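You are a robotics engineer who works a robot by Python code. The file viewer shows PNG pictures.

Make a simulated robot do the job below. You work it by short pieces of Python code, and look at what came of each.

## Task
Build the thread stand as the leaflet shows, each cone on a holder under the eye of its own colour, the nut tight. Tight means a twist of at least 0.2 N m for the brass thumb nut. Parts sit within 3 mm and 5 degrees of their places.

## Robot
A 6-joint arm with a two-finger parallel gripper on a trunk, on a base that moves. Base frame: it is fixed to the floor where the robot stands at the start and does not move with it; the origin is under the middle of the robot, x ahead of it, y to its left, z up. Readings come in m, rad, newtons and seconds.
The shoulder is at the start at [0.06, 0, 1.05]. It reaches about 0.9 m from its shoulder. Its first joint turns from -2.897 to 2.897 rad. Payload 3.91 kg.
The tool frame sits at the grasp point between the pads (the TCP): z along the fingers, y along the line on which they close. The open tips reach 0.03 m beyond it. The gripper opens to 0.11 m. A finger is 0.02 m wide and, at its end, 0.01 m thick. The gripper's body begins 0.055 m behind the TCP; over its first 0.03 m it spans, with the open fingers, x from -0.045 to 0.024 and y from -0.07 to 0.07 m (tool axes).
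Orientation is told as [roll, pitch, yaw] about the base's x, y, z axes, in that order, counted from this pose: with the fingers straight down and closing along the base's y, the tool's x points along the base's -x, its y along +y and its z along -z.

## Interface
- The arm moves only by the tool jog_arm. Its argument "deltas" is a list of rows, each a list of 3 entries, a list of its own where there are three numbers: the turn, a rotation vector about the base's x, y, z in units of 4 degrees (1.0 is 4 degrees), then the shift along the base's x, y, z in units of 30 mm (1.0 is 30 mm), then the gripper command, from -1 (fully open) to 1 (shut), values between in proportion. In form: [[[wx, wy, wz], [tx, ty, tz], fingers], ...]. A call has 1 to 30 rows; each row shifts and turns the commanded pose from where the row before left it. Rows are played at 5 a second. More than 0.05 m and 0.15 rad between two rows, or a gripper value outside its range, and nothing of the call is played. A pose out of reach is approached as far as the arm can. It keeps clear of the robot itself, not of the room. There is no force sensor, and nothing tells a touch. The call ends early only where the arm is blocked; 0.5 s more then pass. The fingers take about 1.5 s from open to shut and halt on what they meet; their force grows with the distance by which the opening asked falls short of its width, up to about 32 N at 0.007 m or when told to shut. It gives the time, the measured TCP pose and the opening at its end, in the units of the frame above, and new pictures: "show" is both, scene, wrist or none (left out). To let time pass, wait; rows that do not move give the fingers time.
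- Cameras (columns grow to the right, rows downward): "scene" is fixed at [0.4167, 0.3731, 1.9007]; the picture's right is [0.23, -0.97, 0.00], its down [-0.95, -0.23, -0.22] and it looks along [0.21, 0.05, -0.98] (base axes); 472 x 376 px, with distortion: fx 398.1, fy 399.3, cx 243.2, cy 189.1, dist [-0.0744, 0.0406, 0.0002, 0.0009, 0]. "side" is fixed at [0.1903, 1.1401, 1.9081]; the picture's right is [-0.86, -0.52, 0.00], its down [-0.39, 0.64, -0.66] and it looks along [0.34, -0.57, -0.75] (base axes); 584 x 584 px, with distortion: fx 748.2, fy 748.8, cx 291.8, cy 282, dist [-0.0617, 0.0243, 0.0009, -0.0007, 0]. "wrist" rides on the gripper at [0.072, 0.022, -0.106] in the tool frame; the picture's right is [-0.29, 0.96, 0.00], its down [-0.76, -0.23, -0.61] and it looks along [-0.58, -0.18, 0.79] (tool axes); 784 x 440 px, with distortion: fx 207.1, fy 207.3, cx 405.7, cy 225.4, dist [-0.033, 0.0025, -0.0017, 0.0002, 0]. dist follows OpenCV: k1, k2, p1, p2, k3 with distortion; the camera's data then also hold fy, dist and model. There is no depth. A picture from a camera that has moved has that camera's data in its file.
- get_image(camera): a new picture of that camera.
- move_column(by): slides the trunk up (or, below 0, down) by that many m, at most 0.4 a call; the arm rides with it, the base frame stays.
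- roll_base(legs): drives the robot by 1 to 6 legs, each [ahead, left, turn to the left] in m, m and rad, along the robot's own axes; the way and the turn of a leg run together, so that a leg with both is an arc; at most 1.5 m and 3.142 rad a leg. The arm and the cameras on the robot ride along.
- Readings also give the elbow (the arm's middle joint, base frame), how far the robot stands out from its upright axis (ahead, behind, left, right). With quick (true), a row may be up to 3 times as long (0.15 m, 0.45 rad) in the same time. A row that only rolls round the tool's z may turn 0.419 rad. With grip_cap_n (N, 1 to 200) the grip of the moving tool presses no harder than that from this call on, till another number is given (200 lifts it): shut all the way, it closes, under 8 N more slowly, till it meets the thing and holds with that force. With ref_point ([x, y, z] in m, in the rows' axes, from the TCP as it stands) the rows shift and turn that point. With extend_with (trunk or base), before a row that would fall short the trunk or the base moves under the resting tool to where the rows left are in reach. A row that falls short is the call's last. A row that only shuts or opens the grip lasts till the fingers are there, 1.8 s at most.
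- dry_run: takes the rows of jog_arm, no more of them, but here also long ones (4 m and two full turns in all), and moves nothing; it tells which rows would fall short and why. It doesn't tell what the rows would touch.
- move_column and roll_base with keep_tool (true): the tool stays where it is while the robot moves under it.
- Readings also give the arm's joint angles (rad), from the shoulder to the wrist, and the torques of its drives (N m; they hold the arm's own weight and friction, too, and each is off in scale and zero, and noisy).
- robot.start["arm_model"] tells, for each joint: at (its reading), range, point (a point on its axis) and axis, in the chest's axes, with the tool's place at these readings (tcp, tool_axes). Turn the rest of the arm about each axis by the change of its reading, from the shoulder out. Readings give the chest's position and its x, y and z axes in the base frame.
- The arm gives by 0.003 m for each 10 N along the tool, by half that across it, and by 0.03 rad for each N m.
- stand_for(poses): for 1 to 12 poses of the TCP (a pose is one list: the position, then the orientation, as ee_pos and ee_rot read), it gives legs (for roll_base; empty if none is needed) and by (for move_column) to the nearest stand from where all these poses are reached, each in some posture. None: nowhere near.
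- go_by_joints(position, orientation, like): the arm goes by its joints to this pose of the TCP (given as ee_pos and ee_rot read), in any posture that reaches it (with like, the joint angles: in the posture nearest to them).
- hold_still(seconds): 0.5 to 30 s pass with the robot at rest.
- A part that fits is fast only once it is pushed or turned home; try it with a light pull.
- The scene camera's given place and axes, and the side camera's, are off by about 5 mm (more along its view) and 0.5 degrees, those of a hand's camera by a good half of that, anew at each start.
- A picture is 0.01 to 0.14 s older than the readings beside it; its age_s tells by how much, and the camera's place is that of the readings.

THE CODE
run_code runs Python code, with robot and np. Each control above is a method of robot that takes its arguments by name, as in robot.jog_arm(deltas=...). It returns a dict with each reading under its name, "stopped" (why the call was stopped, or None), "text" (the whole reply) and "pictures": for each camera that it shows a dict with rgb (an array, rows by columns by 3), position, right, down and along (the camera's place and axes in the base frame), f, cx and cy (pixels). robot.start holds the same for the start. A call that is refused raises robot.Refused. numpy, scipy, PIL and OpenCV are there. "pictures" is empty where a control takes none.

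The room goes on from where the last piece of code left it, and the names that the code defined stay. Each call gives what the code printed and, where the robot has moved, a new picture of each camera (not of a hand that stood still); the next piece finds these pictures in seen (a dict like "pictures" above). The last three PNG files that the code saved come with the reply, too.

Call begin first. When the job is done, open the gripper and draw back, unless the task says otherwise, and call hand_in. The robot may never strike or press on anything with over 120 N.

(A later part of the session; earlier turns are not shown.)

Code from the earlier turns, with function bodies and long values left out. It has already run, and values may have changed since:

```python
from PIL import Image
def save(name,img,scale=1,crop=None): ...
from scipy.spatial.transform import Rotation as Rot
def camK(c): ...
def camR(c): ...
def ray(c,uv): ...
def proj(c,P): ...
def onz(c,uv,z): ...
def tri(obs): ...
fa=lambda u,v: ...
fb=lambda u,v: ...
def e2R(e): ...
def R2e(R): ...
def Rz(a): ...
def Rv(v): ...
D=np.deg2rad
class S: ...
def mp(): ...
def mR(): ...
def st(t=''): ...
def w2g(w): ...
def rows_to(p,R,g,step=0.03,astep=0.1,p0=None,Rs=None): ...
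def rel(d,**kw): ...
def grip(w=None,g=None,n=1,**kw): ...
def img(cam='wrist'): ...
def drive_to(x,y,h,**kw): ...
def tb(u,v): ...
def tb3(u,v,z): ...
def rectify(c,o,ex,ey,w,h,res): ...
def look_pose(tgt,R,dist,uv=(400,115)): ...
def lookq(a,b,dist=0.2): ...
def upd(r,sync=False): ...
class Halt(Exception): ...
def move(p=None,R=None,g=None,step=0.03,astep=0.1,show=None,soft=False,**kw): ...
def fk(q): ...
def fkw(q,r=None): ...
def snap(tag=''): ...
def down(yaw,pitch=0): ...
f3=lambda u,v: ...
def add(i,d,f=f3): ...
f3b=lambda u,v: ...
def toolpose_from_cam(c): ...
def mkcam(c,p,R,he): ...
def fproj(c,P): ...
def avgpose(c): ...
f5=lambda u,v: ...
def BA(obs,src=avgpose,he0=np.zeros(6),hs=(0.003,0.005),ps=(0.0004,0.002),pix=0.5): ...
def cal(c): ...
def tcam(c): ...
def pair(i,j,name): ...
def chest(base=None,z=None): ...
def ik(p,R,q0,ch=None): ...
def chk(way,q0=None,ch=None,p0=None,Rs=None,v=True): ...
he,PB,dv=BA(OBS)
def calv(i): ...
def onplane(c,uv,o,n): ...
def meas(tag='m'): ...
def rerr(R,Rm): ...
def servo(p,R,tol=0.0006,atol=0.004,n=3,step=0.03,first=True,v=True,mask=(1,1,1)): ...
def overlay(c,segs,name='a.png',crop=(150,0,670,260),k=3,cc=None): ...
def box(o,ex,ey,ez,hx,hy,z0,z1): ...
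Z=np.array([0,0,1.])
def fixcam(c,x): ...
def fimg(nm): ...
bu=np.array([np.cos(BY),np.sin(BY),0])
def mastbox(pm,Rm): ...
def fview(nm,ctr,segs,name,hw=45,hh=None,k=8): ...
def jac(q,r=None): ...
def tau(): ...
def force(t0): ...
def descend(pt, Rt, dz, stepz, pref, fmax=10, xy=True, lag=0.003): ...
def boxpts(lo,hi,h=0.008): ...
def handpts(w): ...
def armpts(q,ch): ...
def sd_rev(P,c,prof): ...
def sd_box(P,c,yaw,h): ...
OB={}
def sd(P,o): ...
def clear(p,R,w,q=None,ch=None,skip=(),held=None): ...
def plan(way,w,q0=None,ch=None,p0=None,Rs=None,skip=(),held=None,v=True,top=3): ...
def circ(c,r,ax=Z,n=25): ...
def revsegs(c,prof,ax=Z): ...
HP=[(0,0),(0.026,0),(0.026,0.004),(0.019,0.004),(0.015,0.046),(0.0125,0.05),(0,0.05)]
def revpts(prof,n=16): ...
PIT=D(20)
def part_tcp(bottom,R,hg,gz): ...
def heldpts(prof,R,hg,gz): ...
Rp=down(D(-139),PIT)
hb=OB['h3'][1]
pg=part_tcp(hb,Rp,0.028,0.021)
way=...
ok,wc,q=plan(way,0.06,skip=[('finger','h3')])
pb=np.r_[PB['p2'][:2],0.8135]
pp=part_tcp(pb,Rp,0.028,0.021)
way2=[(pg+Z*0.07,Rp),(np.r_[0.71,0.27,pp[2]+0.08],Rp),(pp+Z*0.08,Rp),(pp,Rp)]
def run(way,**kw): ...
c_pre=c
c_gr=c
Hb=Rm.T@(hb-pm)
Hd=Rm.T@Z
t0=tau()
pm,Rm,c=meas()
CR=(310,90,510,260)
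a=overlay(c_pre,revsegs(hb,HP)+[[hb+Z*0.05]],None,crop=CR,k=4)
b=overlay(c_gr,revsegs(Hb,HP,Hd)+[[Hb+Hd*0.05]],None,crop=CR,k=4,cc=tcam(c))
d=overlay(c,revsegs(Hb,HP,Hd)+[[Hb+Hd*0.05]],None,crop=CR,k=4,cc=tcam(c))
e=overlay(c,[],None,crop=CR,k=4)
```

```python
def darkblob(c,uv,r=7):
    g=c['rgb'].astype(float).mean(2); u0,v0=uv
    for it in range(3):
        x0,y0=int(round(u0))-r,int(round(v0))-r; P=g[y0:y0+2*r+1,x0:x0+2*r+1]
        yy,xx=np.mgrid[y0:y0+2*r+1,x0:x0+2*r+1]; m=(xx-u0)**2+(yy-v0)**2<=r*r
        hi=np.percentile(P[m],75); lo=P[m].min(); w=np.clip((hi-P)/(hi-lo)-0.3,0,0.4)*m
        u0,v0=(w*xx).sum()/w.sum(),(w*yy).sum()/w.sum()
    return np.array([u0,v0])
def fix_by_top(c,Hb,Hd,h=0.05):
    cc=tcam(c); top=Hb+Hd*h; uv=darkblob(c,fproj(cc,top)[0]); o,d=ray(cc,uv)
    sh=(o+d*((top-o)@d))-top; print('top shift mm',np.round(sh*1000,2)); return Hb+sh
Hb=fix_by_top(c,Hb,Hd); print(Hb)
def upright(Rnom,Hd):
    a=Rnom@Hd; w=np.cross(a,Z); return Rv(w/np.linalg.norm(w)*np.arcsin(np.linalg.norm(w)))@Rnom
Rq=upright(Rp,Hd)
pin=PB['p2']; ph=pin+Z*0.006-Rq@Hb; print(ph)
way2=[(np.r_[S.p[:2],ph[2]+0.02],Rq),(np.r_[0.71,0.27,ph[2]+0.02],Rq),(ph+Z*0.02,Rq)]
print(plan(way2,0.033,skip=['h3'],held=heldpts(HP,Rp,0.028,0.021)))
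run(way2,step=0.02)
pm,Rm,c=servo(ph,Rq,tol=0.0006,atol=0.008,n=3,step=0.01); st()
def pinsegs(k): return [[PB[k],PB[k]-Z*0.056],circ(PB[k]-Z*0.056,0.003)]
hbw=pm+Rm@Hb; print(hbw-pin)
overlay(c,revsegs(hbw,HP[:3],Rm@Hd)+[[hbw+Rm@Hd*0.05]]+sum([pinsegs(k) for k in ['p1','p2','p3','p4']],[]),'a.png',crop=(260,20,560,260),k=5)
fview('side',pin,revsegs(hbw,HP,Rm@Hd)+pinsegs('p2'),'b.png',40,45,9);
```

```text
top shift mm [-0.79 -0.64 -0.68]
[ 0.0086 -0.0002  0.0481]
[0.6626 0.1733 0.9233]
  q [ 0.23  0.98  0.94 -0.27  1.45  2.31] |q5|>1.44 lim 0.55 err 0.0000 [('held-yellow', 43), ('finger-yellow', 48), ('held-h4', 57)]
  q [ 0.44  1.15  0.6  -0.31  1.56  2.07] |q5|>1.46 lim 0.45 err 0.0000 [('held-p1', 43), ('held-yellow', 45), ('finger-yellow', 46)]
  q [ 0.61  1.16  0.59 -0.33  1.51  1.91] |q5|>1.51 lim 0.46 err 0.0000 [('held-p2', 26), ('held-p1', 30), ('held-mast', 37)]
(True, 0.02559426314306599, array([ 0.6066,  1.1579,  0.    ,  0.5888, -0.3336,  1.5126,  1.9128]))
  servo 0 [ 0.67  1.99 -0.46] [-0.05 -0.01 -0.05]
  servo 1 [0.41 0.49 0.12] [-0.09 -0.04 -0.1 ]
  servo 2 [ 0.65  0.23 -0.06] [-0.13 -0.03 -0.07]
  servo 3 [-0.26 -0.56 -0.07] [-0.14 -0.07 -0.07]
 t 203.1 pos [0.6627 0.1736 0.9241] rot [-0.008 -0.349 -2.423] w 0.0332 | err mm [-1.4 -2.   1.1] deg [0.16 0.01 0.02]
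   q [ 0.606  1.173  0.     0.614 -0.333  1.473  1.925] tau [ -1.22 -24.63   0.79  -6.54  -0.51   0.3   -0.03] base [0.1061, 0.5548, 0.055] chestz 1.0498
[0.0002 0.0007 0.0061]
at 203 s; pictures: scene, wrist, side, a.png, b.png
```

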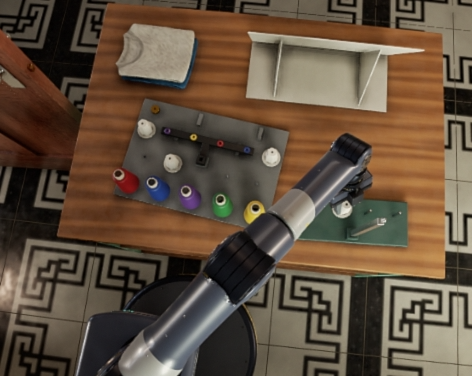

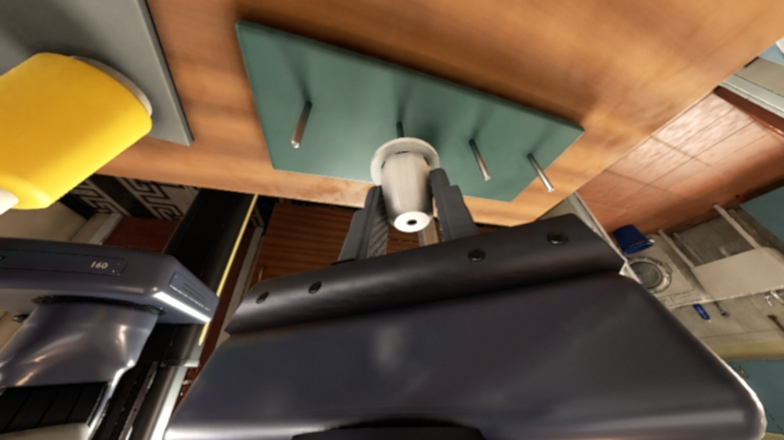

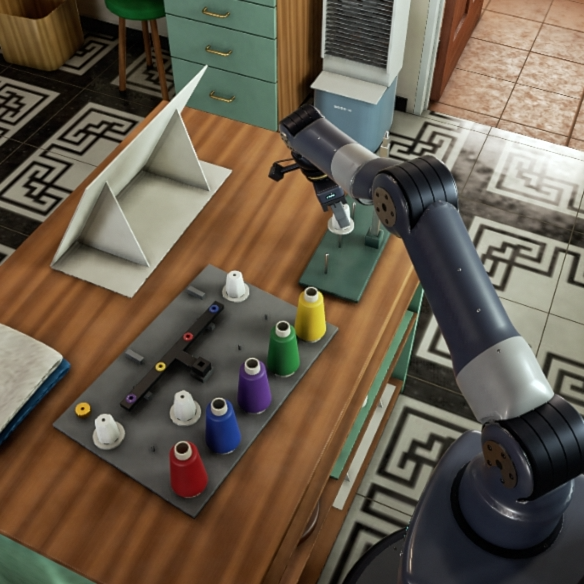

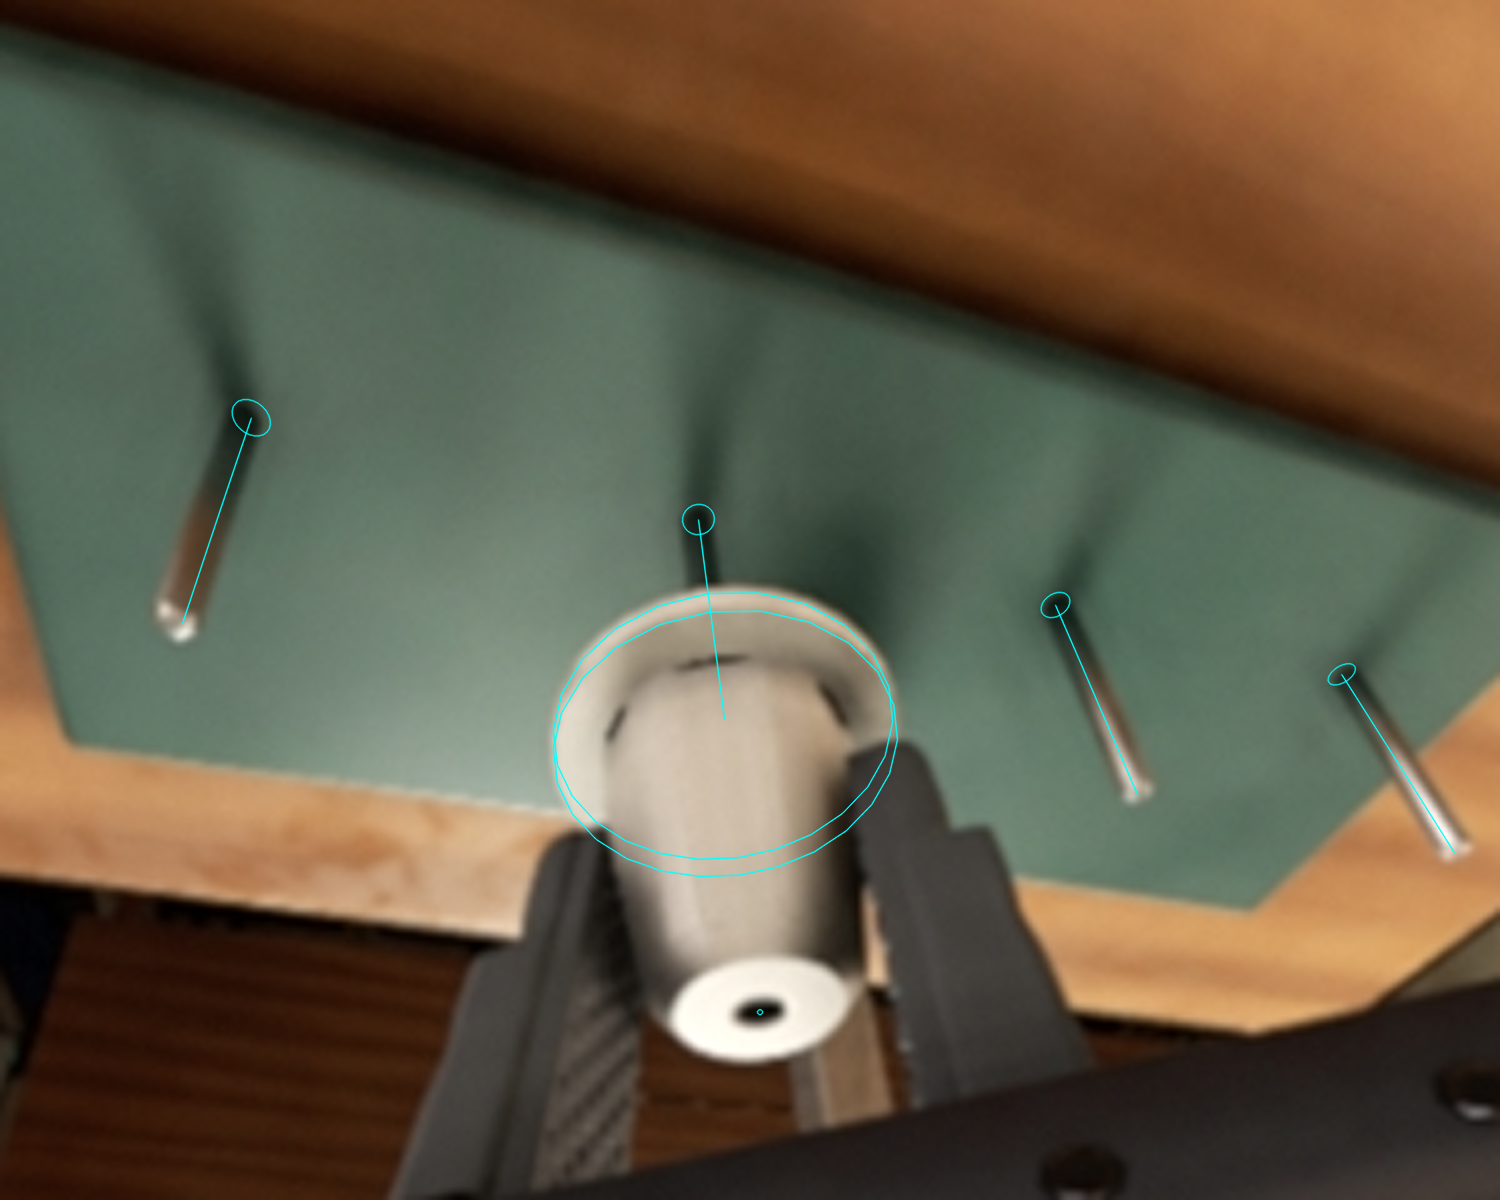

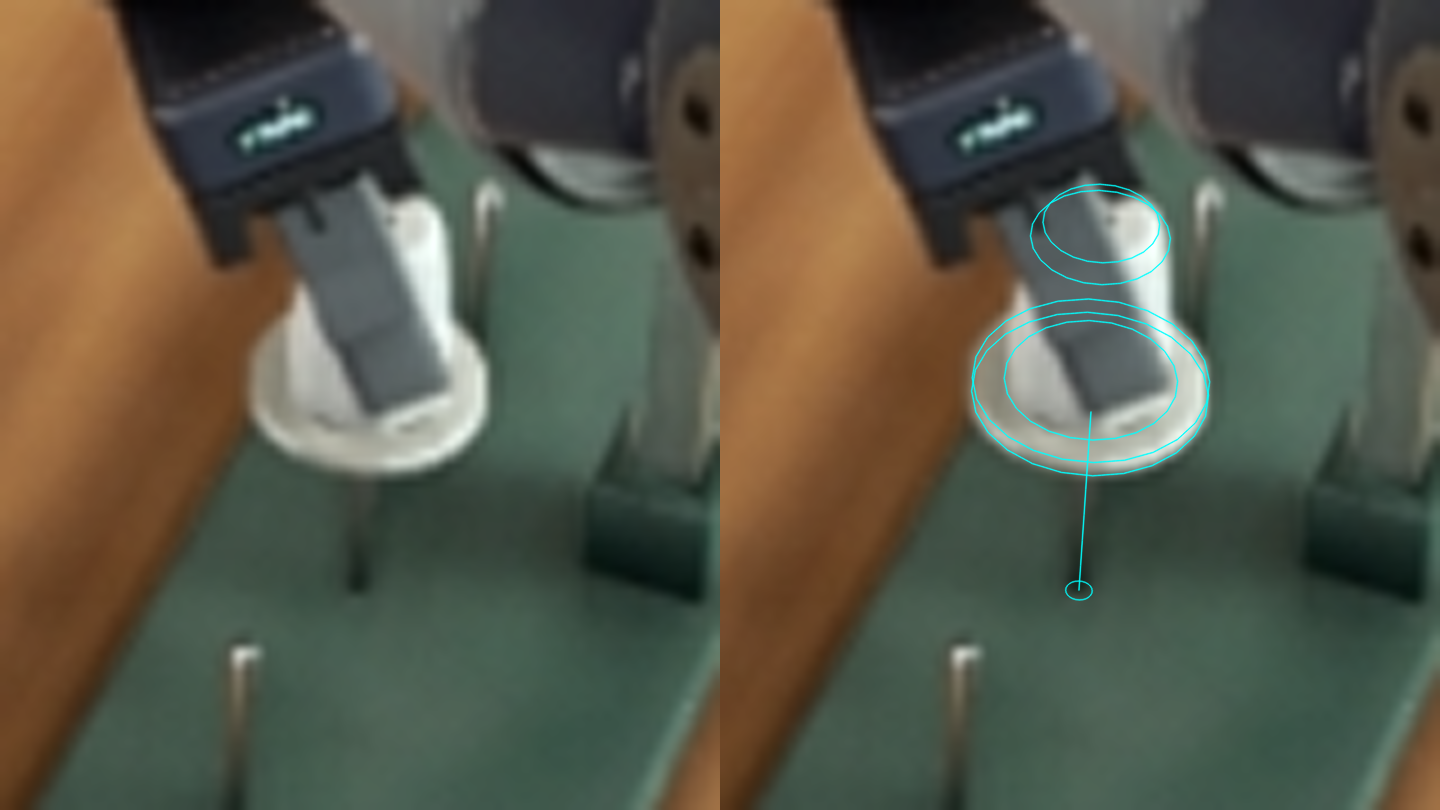

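```python
pm,Rm,c=descend(ph,Rq,0.02,0.004,Hb,fmax=6,lag=0.0035)
overlay(c,revsegs(Hb,HP[:3],Hd)+[[Hb+Hd*0.05]],'a.png',crop=(310,90,510,260),k=5,cc=tcam(c));
```

```text
ref [656.3 167.7 871.6] exy [-0.3  0.5] lag 0.4 rot [-0.13 -0.04 -0.09] F [ 0.1 -0.3 -0.2] w 0.0332
ref [655.8 168.7 867.1] exy [ 0.1 -0.5] lag -0.2 rot [-0.1  -0.12 -0.1 ] F [ 0.3 -0.5 -0.2] w 0.0332
ref [655.8 167.8 862.3] exy [0.2 0.4] lag -1.0 rot [-0.08 -0.07 -0.11] F [ 0.3 -0.4 -0.3] w 0.0332
ref [655.5 167.8 859. ] exy [0.5 0.4] lag -0.3 rot [-0.05 -0.05 -0.08] F [ 0.5  0.1 -1.1] w 0.0332
ref [655.8 168.5 854.9] exy [ 0.1 -0.5] lag -0.4 rot [ 0.04 -0.06 -0.11] F [ 0.9  1.  -0.5] w 0.0332
at 207 s; pictures: scene, wrist, side, a.png
```

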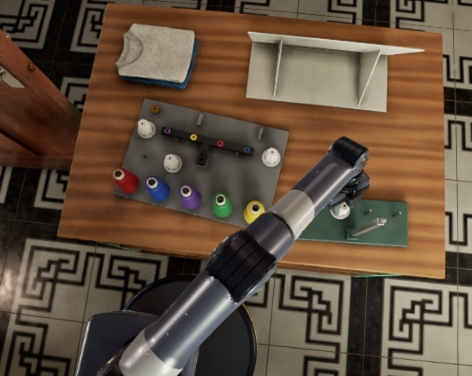

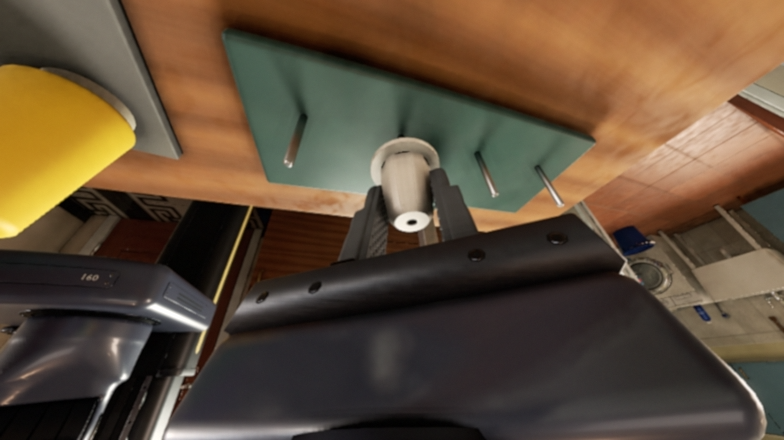

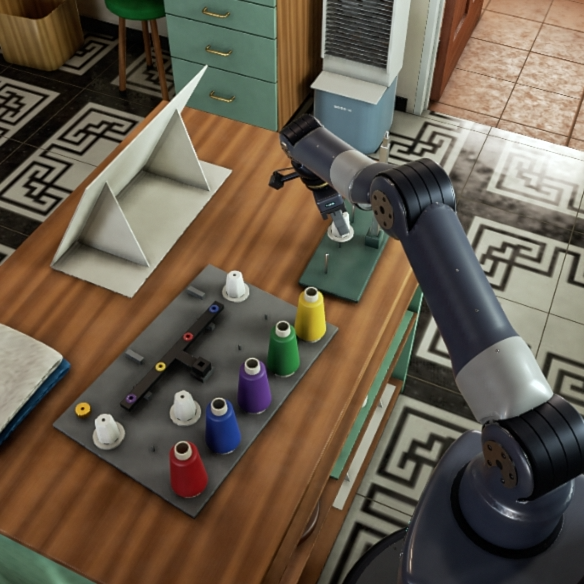

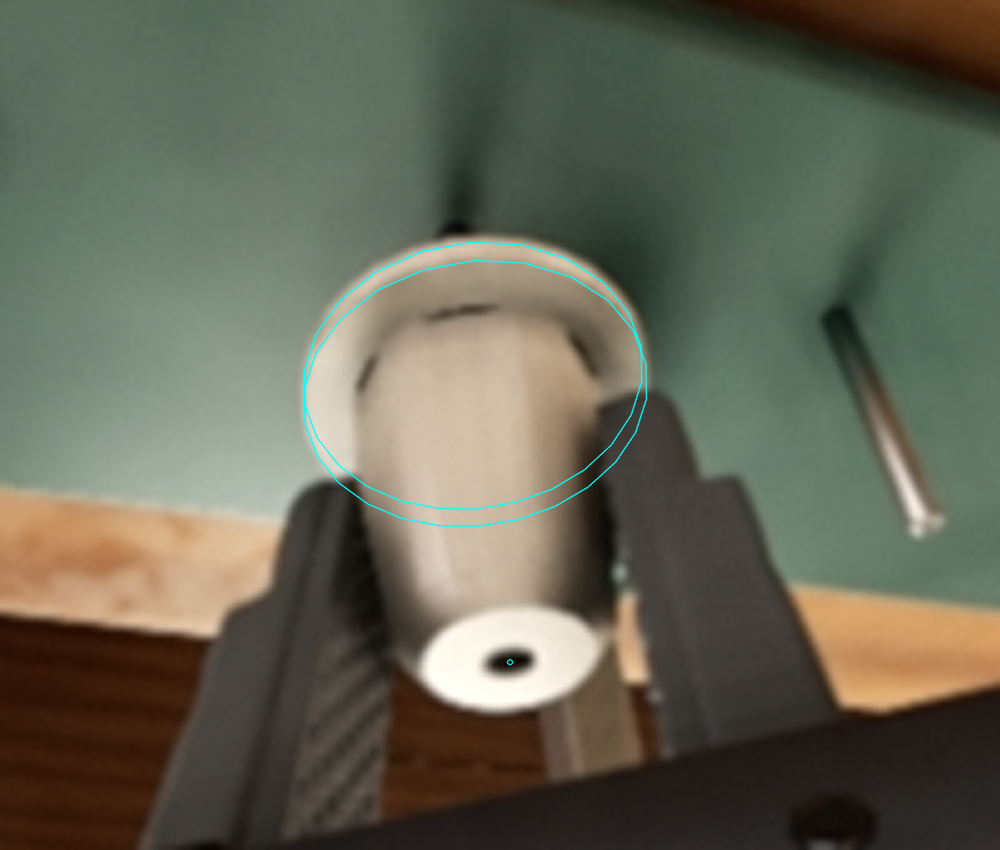

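```python
pm,Rm,c=descend(ph,Rq,0.036,0.006,Hb,fmax=8,lag=0.0035)
pm,Rm,c=descend(ph,Rq,0.012,0.002,Hb,fmax=12,lag=0.006)
overlay(c,revsegs(Hb,HP[:3],Hd)+[[Hb+Hd*0.05]],'a.png',crop=(310,90,510,260),k=5,cc=tcam(c));
```

```text
ref [656.1 168.4 849.2] exy [-0.1 -0.3] lag 0.4 rot [-0.06 -0.04 -0.14] F [-0.3 -0.8 -0.2] w 0.0332
ref [655.  167.9 843. ] exy [1.  0.4] lag 0.2 rot [-0.17 -0.07 -0.05] F [-0.8 -1.2  0.5] w 0.0332
ref [655.3 167.6 836.8] exy [0.6 0.5] lag -0.0 rot [-0.02 -0.08 -0.07] F [ 1.5 -0.3 -0.4] w 0.0332
ref [655.8 168.5 831.5] exy [ 0.2 -0.4] lag 0.7 rot [-0.04 -0.09 -0.06] F [ 1.9 -0.1 -0.7] w 0.0332
ref [655.7 168.1 824.9] exy [0.2 0. ] lag 0.0 rot [ 0.01 -0.14 -0.09] F [ 1.9  0.3 -0.4] w 0.0332
ref [655.5 168.3 818.5] exy [ 0.3 -0.1] lag -0.4 rot [-0.04 -0.24 -0.02] F [ 5.1 -2.1 -2.3] w 0.0332
ref [655.3 167.8 817.7] exy [0.5 0.4] lag 1.2 rot [-0.03 -0.22 -0.04] F [-2.2  0.5  1.3] w 0.0332
ref [656.2 167.9 816.2] exy [-0.4  0.3] lag 1.8 rot [-0.05 -0.29 -0.08] F [0.1 0.  0.5] w 0.0332
ref [656.1 167.8 814.6] exy [-0.3  0.2] lag 2.2 rot [ 0.07 -0.24 -0.03] F [ 0.8 -0.5 -2.3] w 0.0332
ref [656.1 167.8 814.5] exy [-0.3  0.2] lag 4.0 rot [ 0.2  -0.24 -0.03] F [-1.  -1.1 -7.1] w 0.0328
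ref [656.6 167.7 815. ] exy [-0.8  0.2] lag 6.5 rot [ 0.26 -0.24 -0.03] F [ -0.9   1.  -10.7] w 0.0328
contact
at 214 s; pictures: scene, wrist, side, a.png
```

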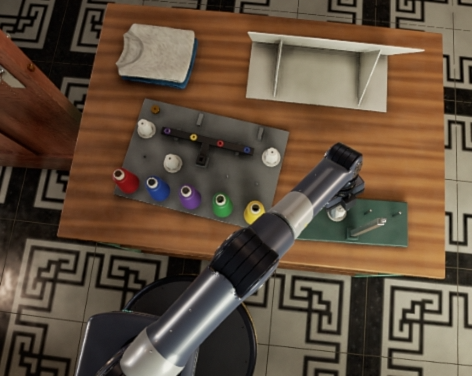

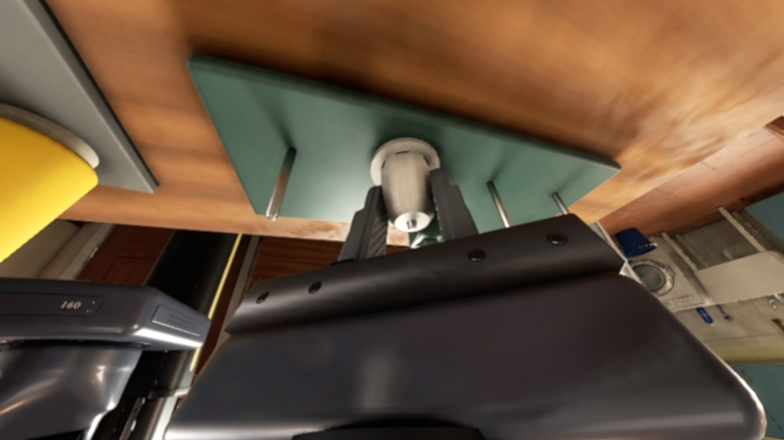

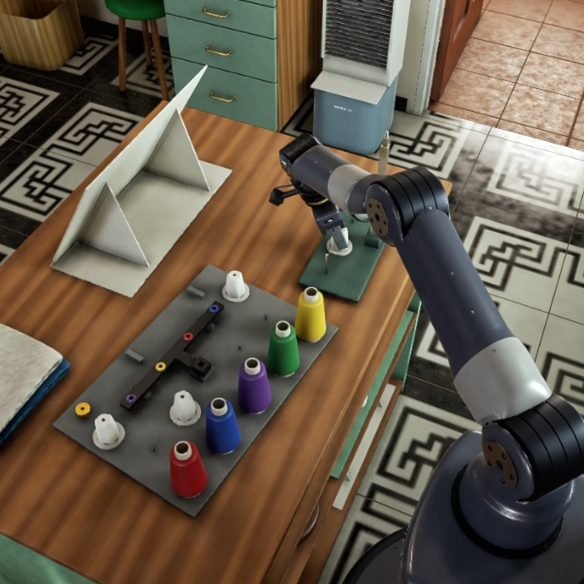

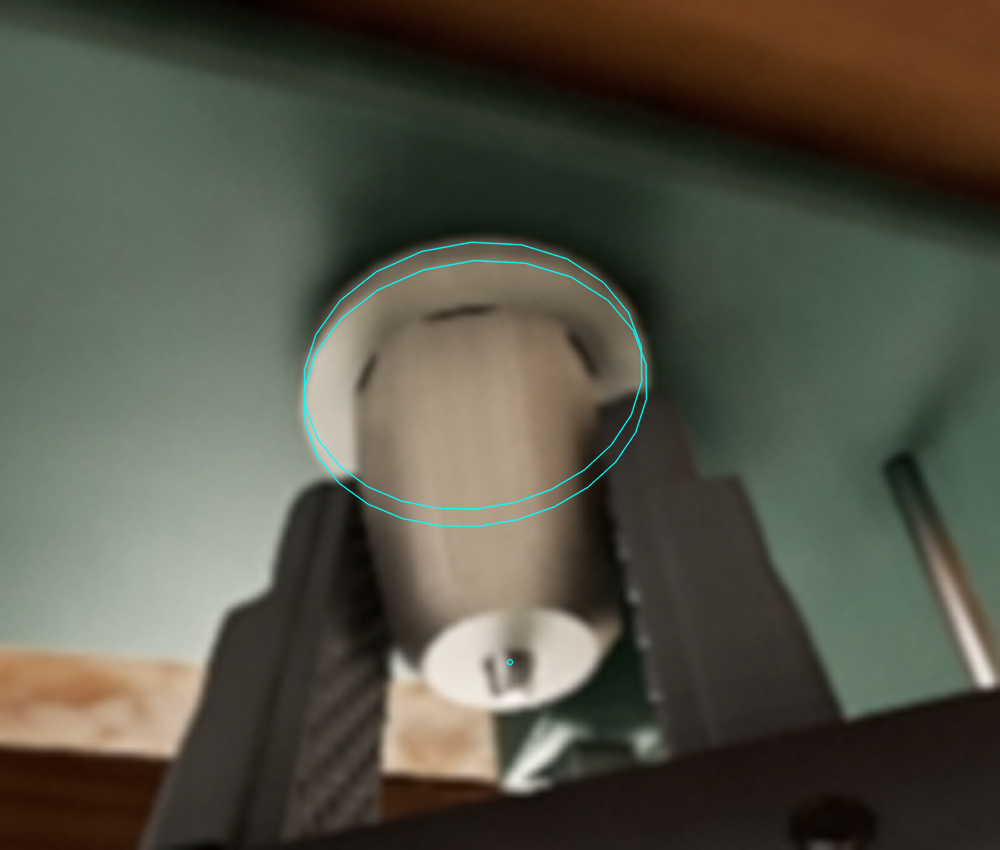

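```python
rel([0,0,0.004]); grip(0.054); rel([0,0,0.08],step=0.02); st()
OB['h3']=('rev',np.r_[PB['p2'][:2],0.814],HP)
Rp=down(D(-139),PIT)
hb=OB['h2'][1]
for yaw in [-139,-120,-100,-90]:
    R_=down(D(yaw),PIT); pg=part_tcp(hb,R_,0.028,0.021)
    way=[(np.r_[0.72,0.28,1.0],Rp),(np.r_[pg[:2],1.0],R_),(pg+Z*0.04,R_),(pg,R_)]
    print(yaw,plan(way,0.058,skip=[('finger','h2'),('finger','mat'),('finger','table')])[:2])
```

```text
t 216.1 pos [0.6646 0.1733 0.9422] rot [-0.013 -0.349 -2.42 ] w 0.054 | err mm [-0.5 -2.7  1.2] deg [0.36 0.19 0.09]
   q [ 0.606  1.166  0.     0.574 -0.33   1.525  1.908] tau [ -1.18 -24.37   0.83  -6.23  -0.51   0.3   -0.02] base [0.106, 0.5548, 0.055] chestz 1.0505
  q [ 0.42  1.13  0.48 -0.31  1.7   2.05] |q5|>1.54 lim 0.31 err 0.0000 [('finger-p1', 53), ('finger-p2', 59), ('finger-h3', 61)]
  q [-0.18  0.94  0.83 -0.16  1.68  2.67] |q5|>1.61 lim 0.33 err 0.0000 [('finger-blue', 65), ('finger-purple', 70), ('finger-green', 77)]
  q [-0.18  1.07  0.92 -0.16  1.47  2.7 ] |q5|>1.47 lim 0.30 err 0.0000 [('finger-blue', 28), ('finger-hub', 43), ('body-blue', 49)]
  q [-0.18  1.13  0.93 -0.16  1.4   2.71] |q5|>1.40 lim 0.29 err 0.0000 [('finger-blue', 24), ('body-blue', 27), ('finger-hub', 29)]
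-139 (True, 0.02358109853841335)
  q [ 0.42  1.13  0.48 -0.31  1.7   2.05] |q5|>1.54 lim 0.31 err 0.0000 [('finger-p1', 53), ('finger-p2', 59), ('finger-h3', 61)]
  q [-0.21  0.9   0.91 -0.24  1.58  2.39] |q5|>1.54 lim 0.35 err 0.0000 [('finger-blue', 62), ('finger-purple', 67), ('finger-green', 73)]
  q [-0.21  1.03  1.   -0.25  1.38  2.44] |q5|>1.38 lim 0.47 err 0.0000 [('finger-blue', 21), ('body-blue', 40), ('body-red', 46)]
  q [-0.21  1.09  1.01 -0.25  1.31  2.46] |q5|>1.31 lim 0.54 err 0.0000 [('body-blue', 8), ('finger-blue', 17), ('finger-bar', 27)]
-120 (True, 0.008145198510355337)
  q [ 0.42  1.13  0.48 -0.31  1.7   2.05] |q5|>1.54 lim 0.31 err 0.0000 [('finger-p1', 53), ('finger-p2', 59), ('finger-h3', 61)]
  q [-0.24  0.83  1.03 -0.31  1.45  2.1 ] |q5|>1.44 lim 0.36 err 0.0000 [('finger-blue', 58), ('finger-purple', 65), ('finger-green', 71)]
  q [-0.24  0.97  1.11 -0.33  1.24  2.18] |q5|>1.24 lim 0.60 err 0.0000 [('finger-blue', 18), ('body-blue', 32), ('body-red', 41)]
  q [-0.24  1.04  1.11 -0.34  1.17  2.2 ] |q5|>1.17 lim 0.80 err 0.0000 [('body-blue', 6), ('finger-blue', 14), ('body-red', 26)]
-100 (True, 0.006009810232792578)
  q [ 0.42  1.13  0.48 -0.31  1.7   2.05] |q5|>1.54 lim 0.31 err 0.0000 [('finger-p1', 53), ('finger-p2', 59), ('finger-h3', 61)]
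  q [-0.25  0.8   1.09 -0.34  1.38  1.96] |q5|>1.38 lim 0.36 err 0.0000 [('finger-blue', 57), ('finger-purple', 64), ('finger-green', 71)]
  q [-0.25  0.95  1.16 -0.36  1.17  2.04] |q5|>1.17 lim 0.68 err 0.0000 [('finger-blue', 16), ('body-blue', 26), ('finger-bar', 46)]
  q [-0.25  1.02  1.17 -0.38  1.09  2.07] |q5|>1.09 lim 0.88 err 0.0000 [('body-blue', 2), ('finger-blue', 12), ('finger-bar', 28)]
-90 (True, 0.002127032262807997)
at 216 s; pictures: scene, wrist, side
```

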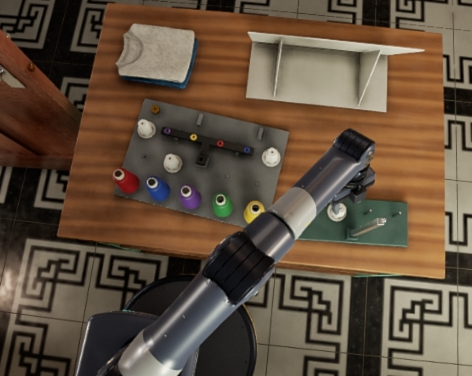

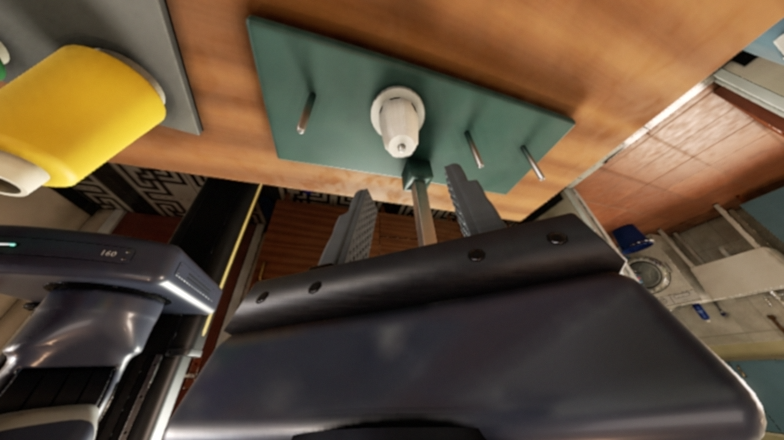

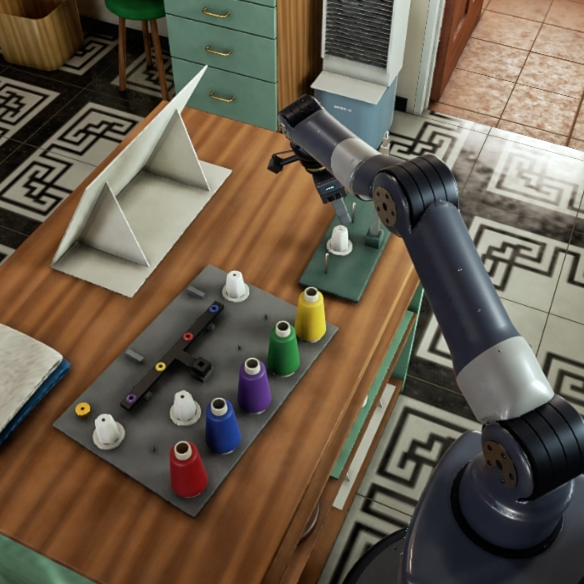

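```python
def pick_holder(k,R,way_pre,lift=0.07):
    hb=OB[k][1].copy(); pg=part_tcp(hb,R,0.028,0.021)
    way=way_pre+[(np.r_[pg[:2],1.0],R),(pg+Z*0.04,R),(pg,R)]
    ok,wc,q=plan(way,0.058,skip=[('finger',k),('finger','mat'),('finger','table')],v=False); assert ok and wc>0.01,(ok,wc)
    grip(0.058); run(way[:-1],astep=0.12)
    pm,Rm,c=servo(pg+Z*0.04,R,first=False,tol=0.001,atol=0.01,n=1)
    cc=cal(c); uv=darkblob(c,fproj(cc,hb+Z*0.05)[0]); t=onz(cc,uv,hb[2]+0.05); print('seen offset',np.round((t-hb-Z*0.05)*1000,1)); assert np.linalg.norm((t-hb)[:2])<0.003
    hb[:2]=(hb[:2]+t[:2])/2; pg2=part_tcp(hb,R,0.028,0.021)
    rel(pg2-pg-Z*0.04,step=0.012)
    pm0,Rm0,c_pre=servo(pg2,R,first=False,tol=0.0009,atol=0.01,n=2)
    grip(g=1,grip_cap_n=20); pm,Rm,c_gr=meas(); print('width',S.r['width'])
    pm=(pm+pm0)/2; Rm=Rot.from_matrix([Rm,Rm0]).mean().as_matrix()
    Hb=Rm.T@(hb-pm); Hd=Rm.T@Z
    t0=tau(); rel([0,0,0.02],step=0.005); print('F',np.round(force(t0),1)); rel([0,0,lift-0.02],step=0.015)
    pm,Rm,c=meas(); Hb=fix_by_top(c,Hb,Hd); print(Hb,Hd)
    a=overlay(c_pre,revsegs(hb,HP[:3])+[[hb+Z*0.05]],None,crop=CR,k=4)
    d=overlay(c,revsegs(Hb,HP[:3],Hd)+[[Hb+Hd*0.05]],None,crop=CR,k=4,cc=tcam(c))
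    Image.fromarray(np.hstack([a,d])).save('a.png')
    return Hb,Hd
def over_pin(pk,Rnom,way_pre,k):
    Rq=upright(Rnom,Hd); pin=PB[pk]; ph=pin+Z*0.006-Rq@Hb
    way=way_pre+[(ph+Z*0.03,Rq)]
    ok,wc,q=plan(way,0.034,skip=[k],held=heldpts(HP,Rnom,0.028,0.021)); assert ok and wc>0.012
    run(way,step=0.02)
    pm,Rm,c=servo(ph,Rq,tol=0.0006,atol=0.008,n=3,step=0.01)
    hbw=pm+Rm@Hb; print('over pin',np.round((hbw-pin)*1000,1))
    overlay(c,revsegs(hbw,HP[:3],Rm@Hd)+[[hbw+Rm@Hd*0.05]]+sum([pinsegs(k) for k in ['p1','p2','p3','p4']],[]),'b.png',crop=(260,20,560,260),k=4)
    return ph,Rq
Hb,Hd=pick_holder('h2',Rp,[(np.r_[0.72,0.28,1.0],Rp)])
ph,Rq=over_pin('p1',Rp,[(np.r_[S.p[:2],0.97],Rp),(np.r_[0.71,0.32,0.97],Rp)],'h2')
```

```text
servo 0 [ 1.05  3.35 -1.07] [-0.07 -0.23 -0.06]
  servo 1 [-1.59  1.16 -0.05] [-0.08 -0.23 -0.05]
seen offset [ 0.9 -0.7  0. ]
  servo 0 [-1.38 -0.39  0.21] [-0.08 -0.25 -0.06]
  servo 1 [ 2.08 -0.39 -0.62] [-0.07 -0.23 -0.08]
  servo 2 [-0.79 -0.01 -0.55] [-0.07 -0.19 -0.09]
width 0.0331
F [-0.1  0.1  0.3]
top shift mm [-0.95  0.38 -0.62]
[ 0.0081 -0.0002  0.0473] [-0.3427 -0.0007 -0.9394]
  q [-0.18  0.98  0.86 -0.16  1.62  2.68] |q5|>1.57 lim 0.32 err 0.0000 [('held-blue', 42), ('finger-blue', 44), ('held-purple', 73)]
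  q [ 0.37  1.06  0.7  -0.3   1.57  2.14] |q5|>1.54 lim 0.36 err 0.0000 [('held-purple', 50), ('held-blue', 52), ('held-green', 55)]
  q [ 0.51  0.99  0.89 -0.33  1.41  2.05] |q5|>1.41 lim 0.48 err 0.0000 [('held-p1', 39), ('finger-p1', 53), ('held-h3', 57)]
  servo 0 [ 0.81  1.38 -0.76] [-0.04  0.03 -0.08]
  servo 1 [ 0.96 -0.1  -0.85] [-0.07 -0.01 -0.02]
  servo 2 [-0.82 -0.67 -0.48] [-0.09 -0.01 -0.05]
  servo 3 [-0.06  1.44  0.  ] [-0.15  0.   -0.08]
over pin [ 0.1 -1.3  6. ]
at 239 s; pictures: scene, wrist, side, a.png, b.png
```

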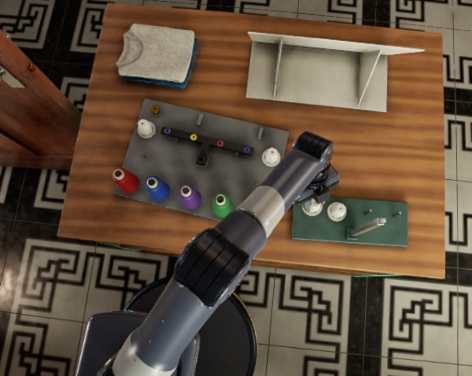

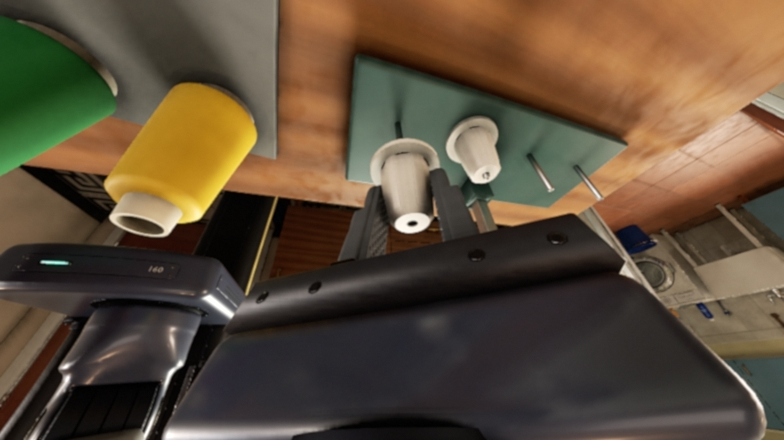

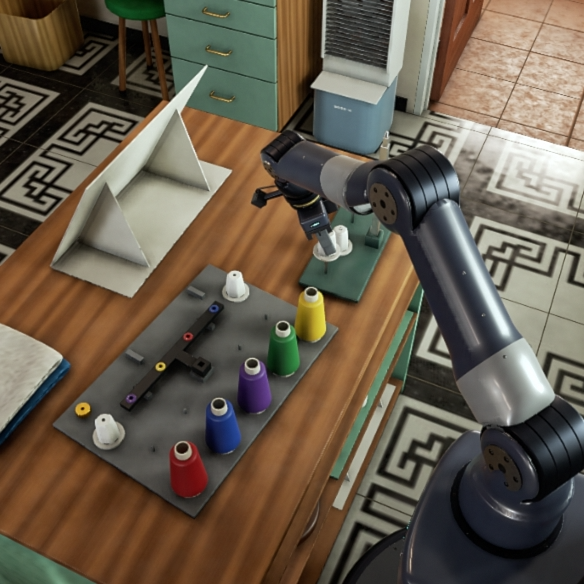

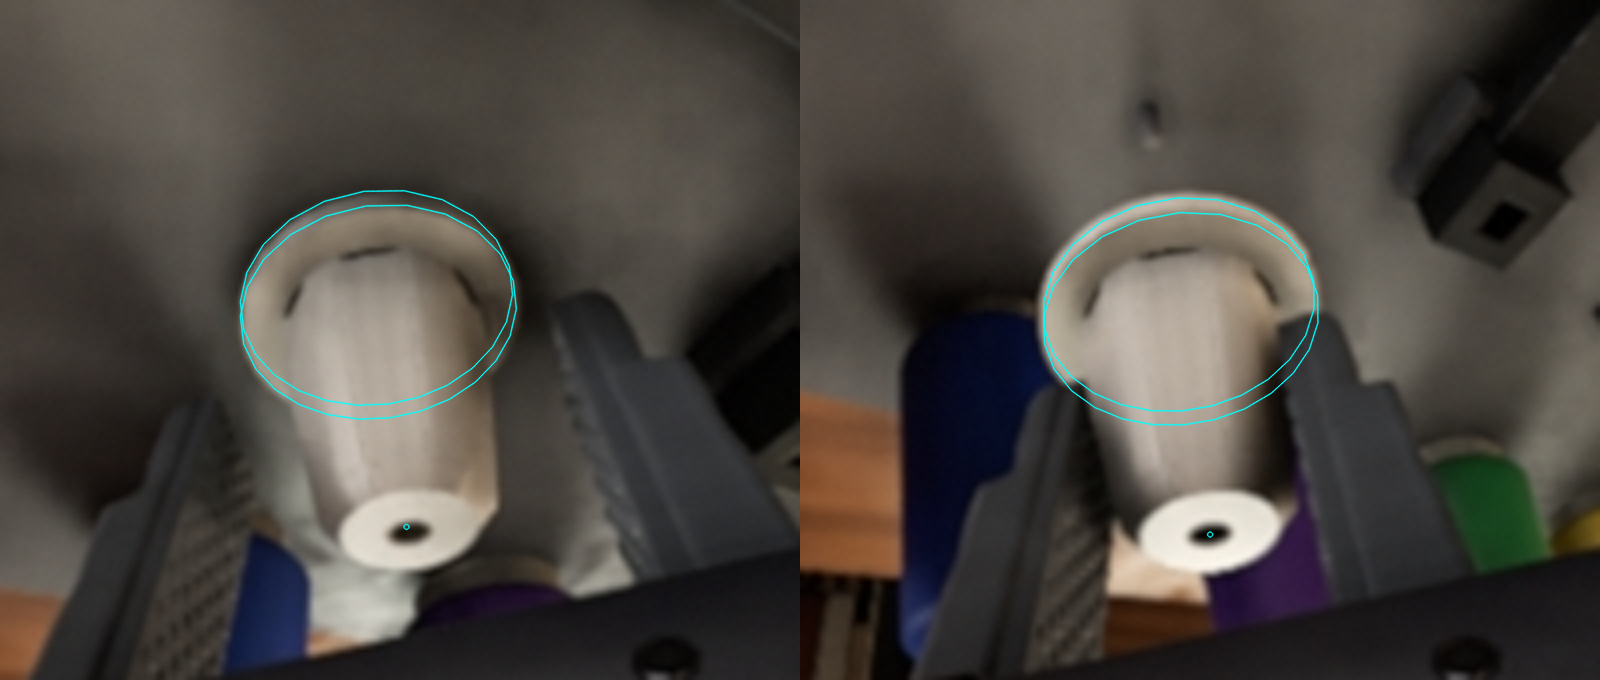

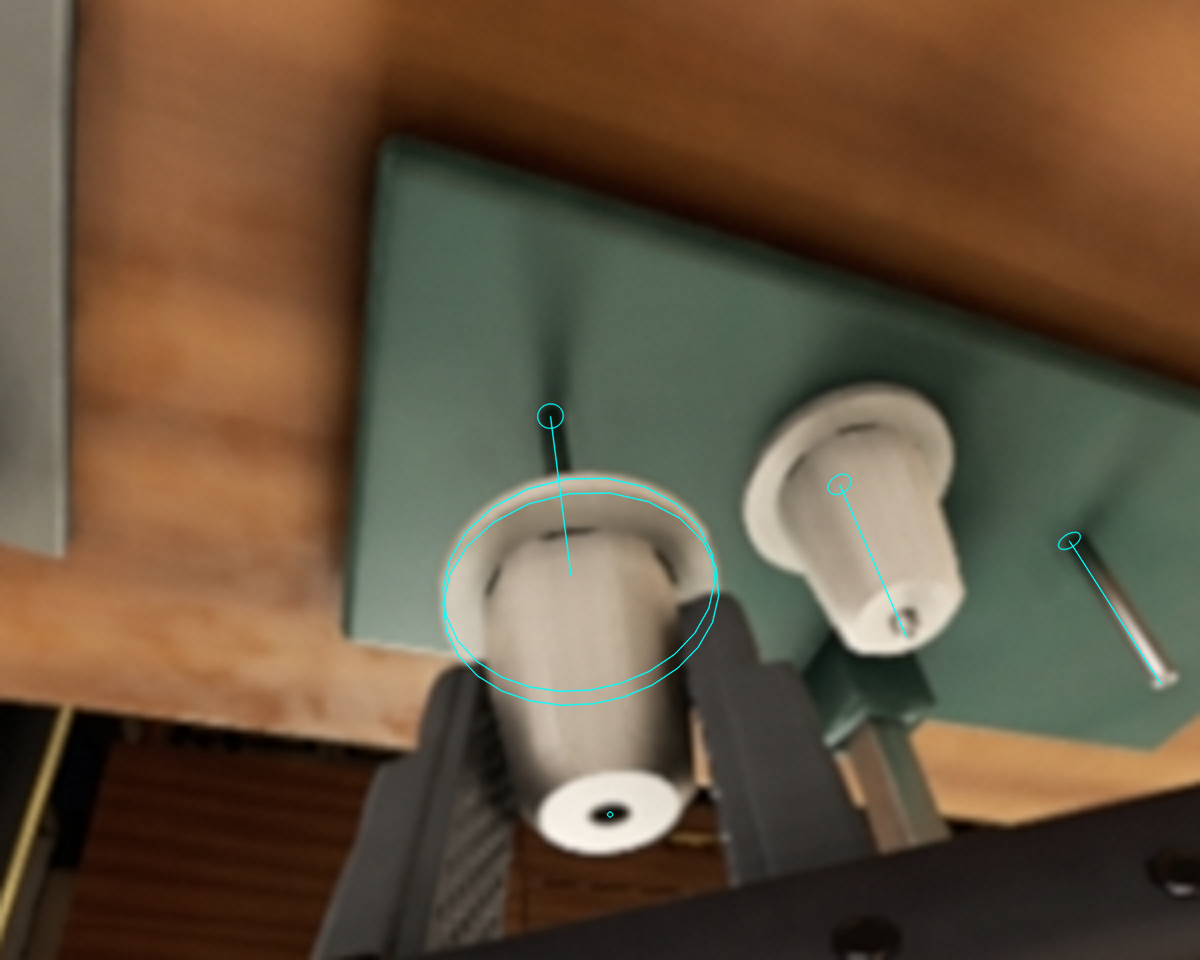

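```python
def seat_holder(k,pk):
    pm,Rm,c=descend(ph,Rq,0.016,0.004,Hb,fmax=6,lag=0.0035)
    z=(pm+Rm@Hb)[2]; assert z<0.8625,z
    pm,Rm,c=descend(ph,Rq,z-0.819,0.007,Hb,fmax=8,lag=0.0035)
    z=(pm+Rm@Hb)[2]; assert z<0.8225,z
    pm,Rm,c=descend(ph,Rq,0.014,0.002,Hb,fmax=11,lag=0.0065)
    z=(pm+Rm@Hb)[2]; assert z<0.8165,z
    overlay(c,revsegs(Hb,HP[:3],Hd)+[[Hb+Hd*0.05]],'a.png',crop=CR,k=4,cc=tcam(c))
    rel([0,0,0.004]); grip(0.054); rel([0,0,0.08],step=0.02)
    OB[k]=('rev',np.r_[PB[pk][:2],0.814],HP)
seat_holder('h2','p1'); st()
```

```text
ref [644.2 245.1 869.4] exy [0.1 0.1] lag -1.3 rot [-0.08  0.03 -0.04] F [-0.1 -0.2  0.1] w 0.0331
ref [644.2 245.8 866.4] exy [ 0.1 -0.5] lag -0.4 rot [-0.13 -0.02 -0.03] F [ 0.1 -0.2 -0. ] w 0.0331
ref [643.4 245.8 862.4] exy [ 0.9 -0.5] lag -0.3 rot [-0.19 -0.03 -0.03] F [ 0.1 -0.3  0.2] w 0.0331
ref [644.3 244.2 857.2] exy [-0.1  1.2] lag -1.5 rot [-0.22 -0.12  0.04] F [ 2.  -0.6  0.2] w 0.0331
ref [644.1 244.8 850.1] exy [0.2 0.4] lag -0.1 rot [-0.    0.05 -0.13] F [-1.7  1.2 -0.2] w 0.0331
ref [644.7 244.8 843.7] exy [-0.5  0.4] lag 0.5 rot [-0.04 -0.1  -0.03] F [-1.7  1.3 -0.1] w 0.0331
ref [644.4 244.7 837.8] exy [-0.2  0.5] lag 1.6 rot [-0.06 -0.09 -0.07] F [-1.7  1.6  0.2] w 0.0331
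ref [643.8 245.2 830.2] exy [ 0.4 -0. ] lag 1.0 rot [ 0.   -0.06 -0.08] F [-2.6  2.1 -1.6] w 0.0331
ref [643.8 246.  823.3] exy [ 0.4 -0.9] lag 1.1 rot [ 0.03 -0.07 -0.06] F [-3.7  3.6  0.8] w 0.0331
ref [644.3 244.  819.6] exy [-0.2  1.3] lag 0.6 rot [-0.07 -0.16 -0.03] F [-1.1  1.4 -0.4] w 0.0331
ref [644.  245.4 817.2] exy [ 0.1 -0.2] lag -0.5 rot [-0.03 -0.12 -0.02] F [-0.7  0.4  0.2] w 0.0331
ref [644.3 245.2 816.2] exy [-0.2 -0. ] lag 0.5 rot [ 0.01 -0.23 -0.03] F [ 0.6  1.9 -0.7] w 0.0331
ref [643.4 245.4 814.9] exy [ 0.7 -0.2] lag 1.3 rot [-0.01 -0.16  0.01] F [ 2.1  1.5 -2.9] w 0.0331
ref [643.5 245.3 814.9] exy [ 0.6 -0.2] lag 3.2 rot [-0.01 -0.18  0.04] F [ 2.5 -1.1 -7.5] w 0.0331
ref [644.1 245.  814.8] exy [-0.1  0.1] lag 5.2 rot [ 0.06 -0.26  0.13] F [  5.5  -0.5 -11.7] w 0.0331
contact
 t 251.3 pos [0.6536 0.2519 0.9408] rot [ 0.    -0.348 -2.427] w 0.0542 | err mm [ 0.7 -0.6  0.8] deg [ 0.04 -0.1  -0.06]
   q [ 0.503  1.002  0.     0.897 -0.323  1.395  2.061] tau [ -1.39 -22.24   0.8   -6.16  -0.43   0.35  -0.01] base [0.106, 0.5548, 0.055] chestz 1.0499
at 251 s; pictures: scene, wrist, side, a.png
```

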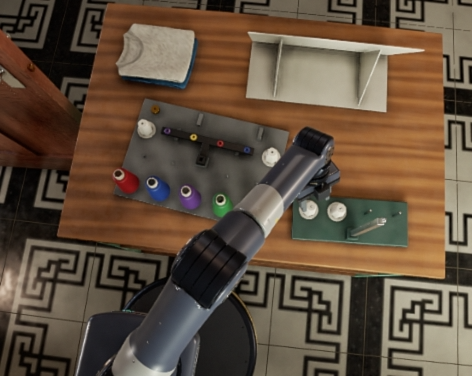

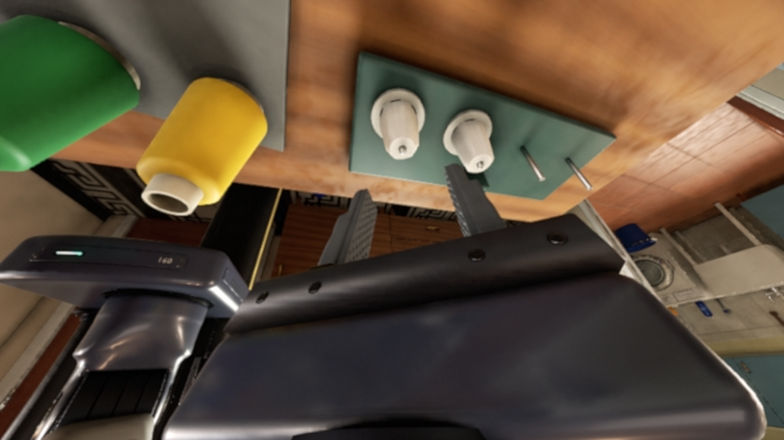

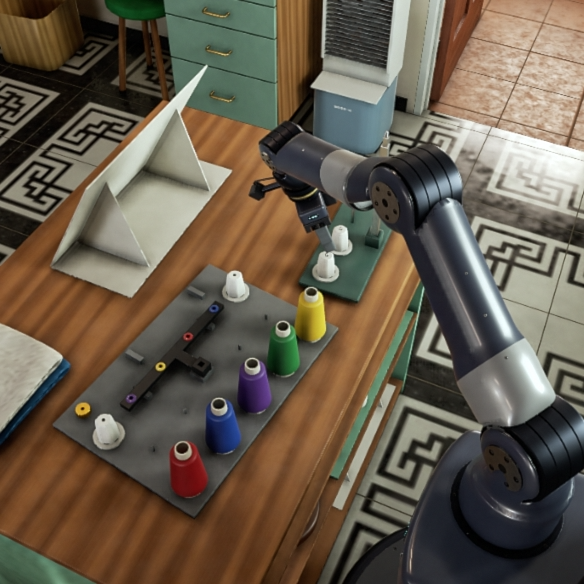

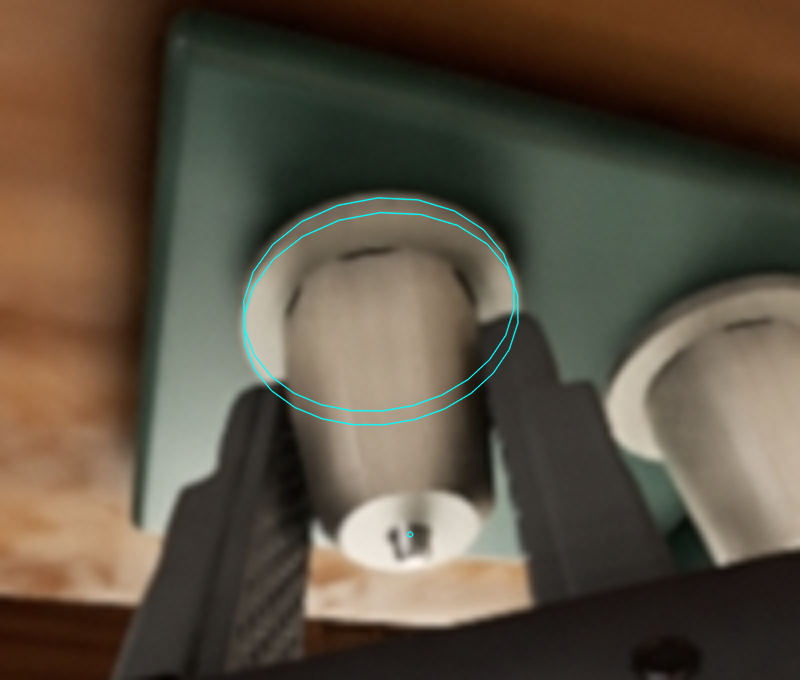

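```python
Ra=down(D(41),PIT)
pre=[(np.r_[0.69,0.33,1.03],Rp),(np.r_[0.70,0.50,1.03],down(D(-50),PIT))]
Hb,Hd=pick_holder('h1',Ra,pre)
RS=[*tb(0.22,-0.45),0.55]
chR=chest(RS,1.05)
Rr=down(D(156),PIT)
Rcar=down(D(60),PIT)
way=[(np.r_[S.p[:2],1.03],Ra),([0.52,0.60,1.22],Rcar)]
ok,wc,q=plan(way,0.034,skip=['h1'],held=heldpts(HP,Ra,0.028,0.021))
p_,R_=fkw(q,chR); print(p_,R2e(R_))
ph=PB['p3']+Z*0.006-Rr@Hb
print(plan([([0.68,-0.08,1.18],Rr),([0.70,-0.02,0.96],Rr),(ph+Z*0.03,Rr),(ph-Z*0.06,Rr)],0.034,q0=q,ch=chR,p0=p_,Rs=R_,skip=['h1',('held','p3'),('held','plate'),('held','table')],held=heldpts(HP,Ra,0.028,0.021)))
```

```text
servo 0 [ 1.95  2.39 -1.06] [ 0.29  0.04 -0.19]
  servo 1 [-1.24  0.24  0.99] [ 0.32  0.02 -0.12]
seen offset [ 0.9 -0.6  0. ]
  servo 0 [-0.45  0.81  0.05] [ 0.33 -0.02 -0.07]
  servo 1 [-0.17 -0.64 -0.29] [ 0.3   0.03 -0.05]
width 0.0332
F [-0.8 -0.6  0.9]
top shift mm [-0.17 -0.04 -0.13]
[0.0099 0.0001 0.0472] [-0.338  -0.0056 -0.9411]
  q [-0.2   0.82  0.96  0.18  1.06 -0.53] |q5|>0.87 lim 0.92 err 0.0000 [('held-bar', 72), ('held-nut', 78), ('finger-bar', 87)]
  q [ 0.11  0.04  1.45  0.31  1.5  -1.1 ] |q5|>1.06 lim 0.51 err 0.0000 [('held-red', 127), ('held-blue', 134), ('finger-red', 140)]
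[ 0.618  -0.1821  1.2207] [-0.     -0.3491  1.5422]
  q [-0.04  0.55  0.94  0.3   1.83 -2.08] |q5|>1.52 lim 0.18 err 0.0000 [('held-mast', 180), ('finger-mast', 182), ('body-mast', 207)]
  q [-0.11  0.86  1.11  0.31  1.35 -2.16] |q5|>1.35 lim 0.23 err 0.0000 [('held-p4', 43), ('finger-p4', 65), ('finger-p3', 103)]
  q [-0.28  1.02  0.83  0.33  1.42 -1.97] |q5|>1.36 lim 0.59 err 0.0000 [('held-mast', 35), ('held-p4', 38), ('body-mast', 45)]
  q [-0.28  1.14  0.88  0.35  1.26 -2.03] |q5|>1.26 lim 0.63 err 0.0000 [('finger-p3', 14), ('finger-plate', 18), ('held-sock', 24)]
(True, 0.01390703836456136, array([-0.2772,  1.1426,  0.    ,  0.878 ,  0.3477,  1.2559, -2.0266]))
at 268 s; pictures: scene, wrist, side, a.png
```

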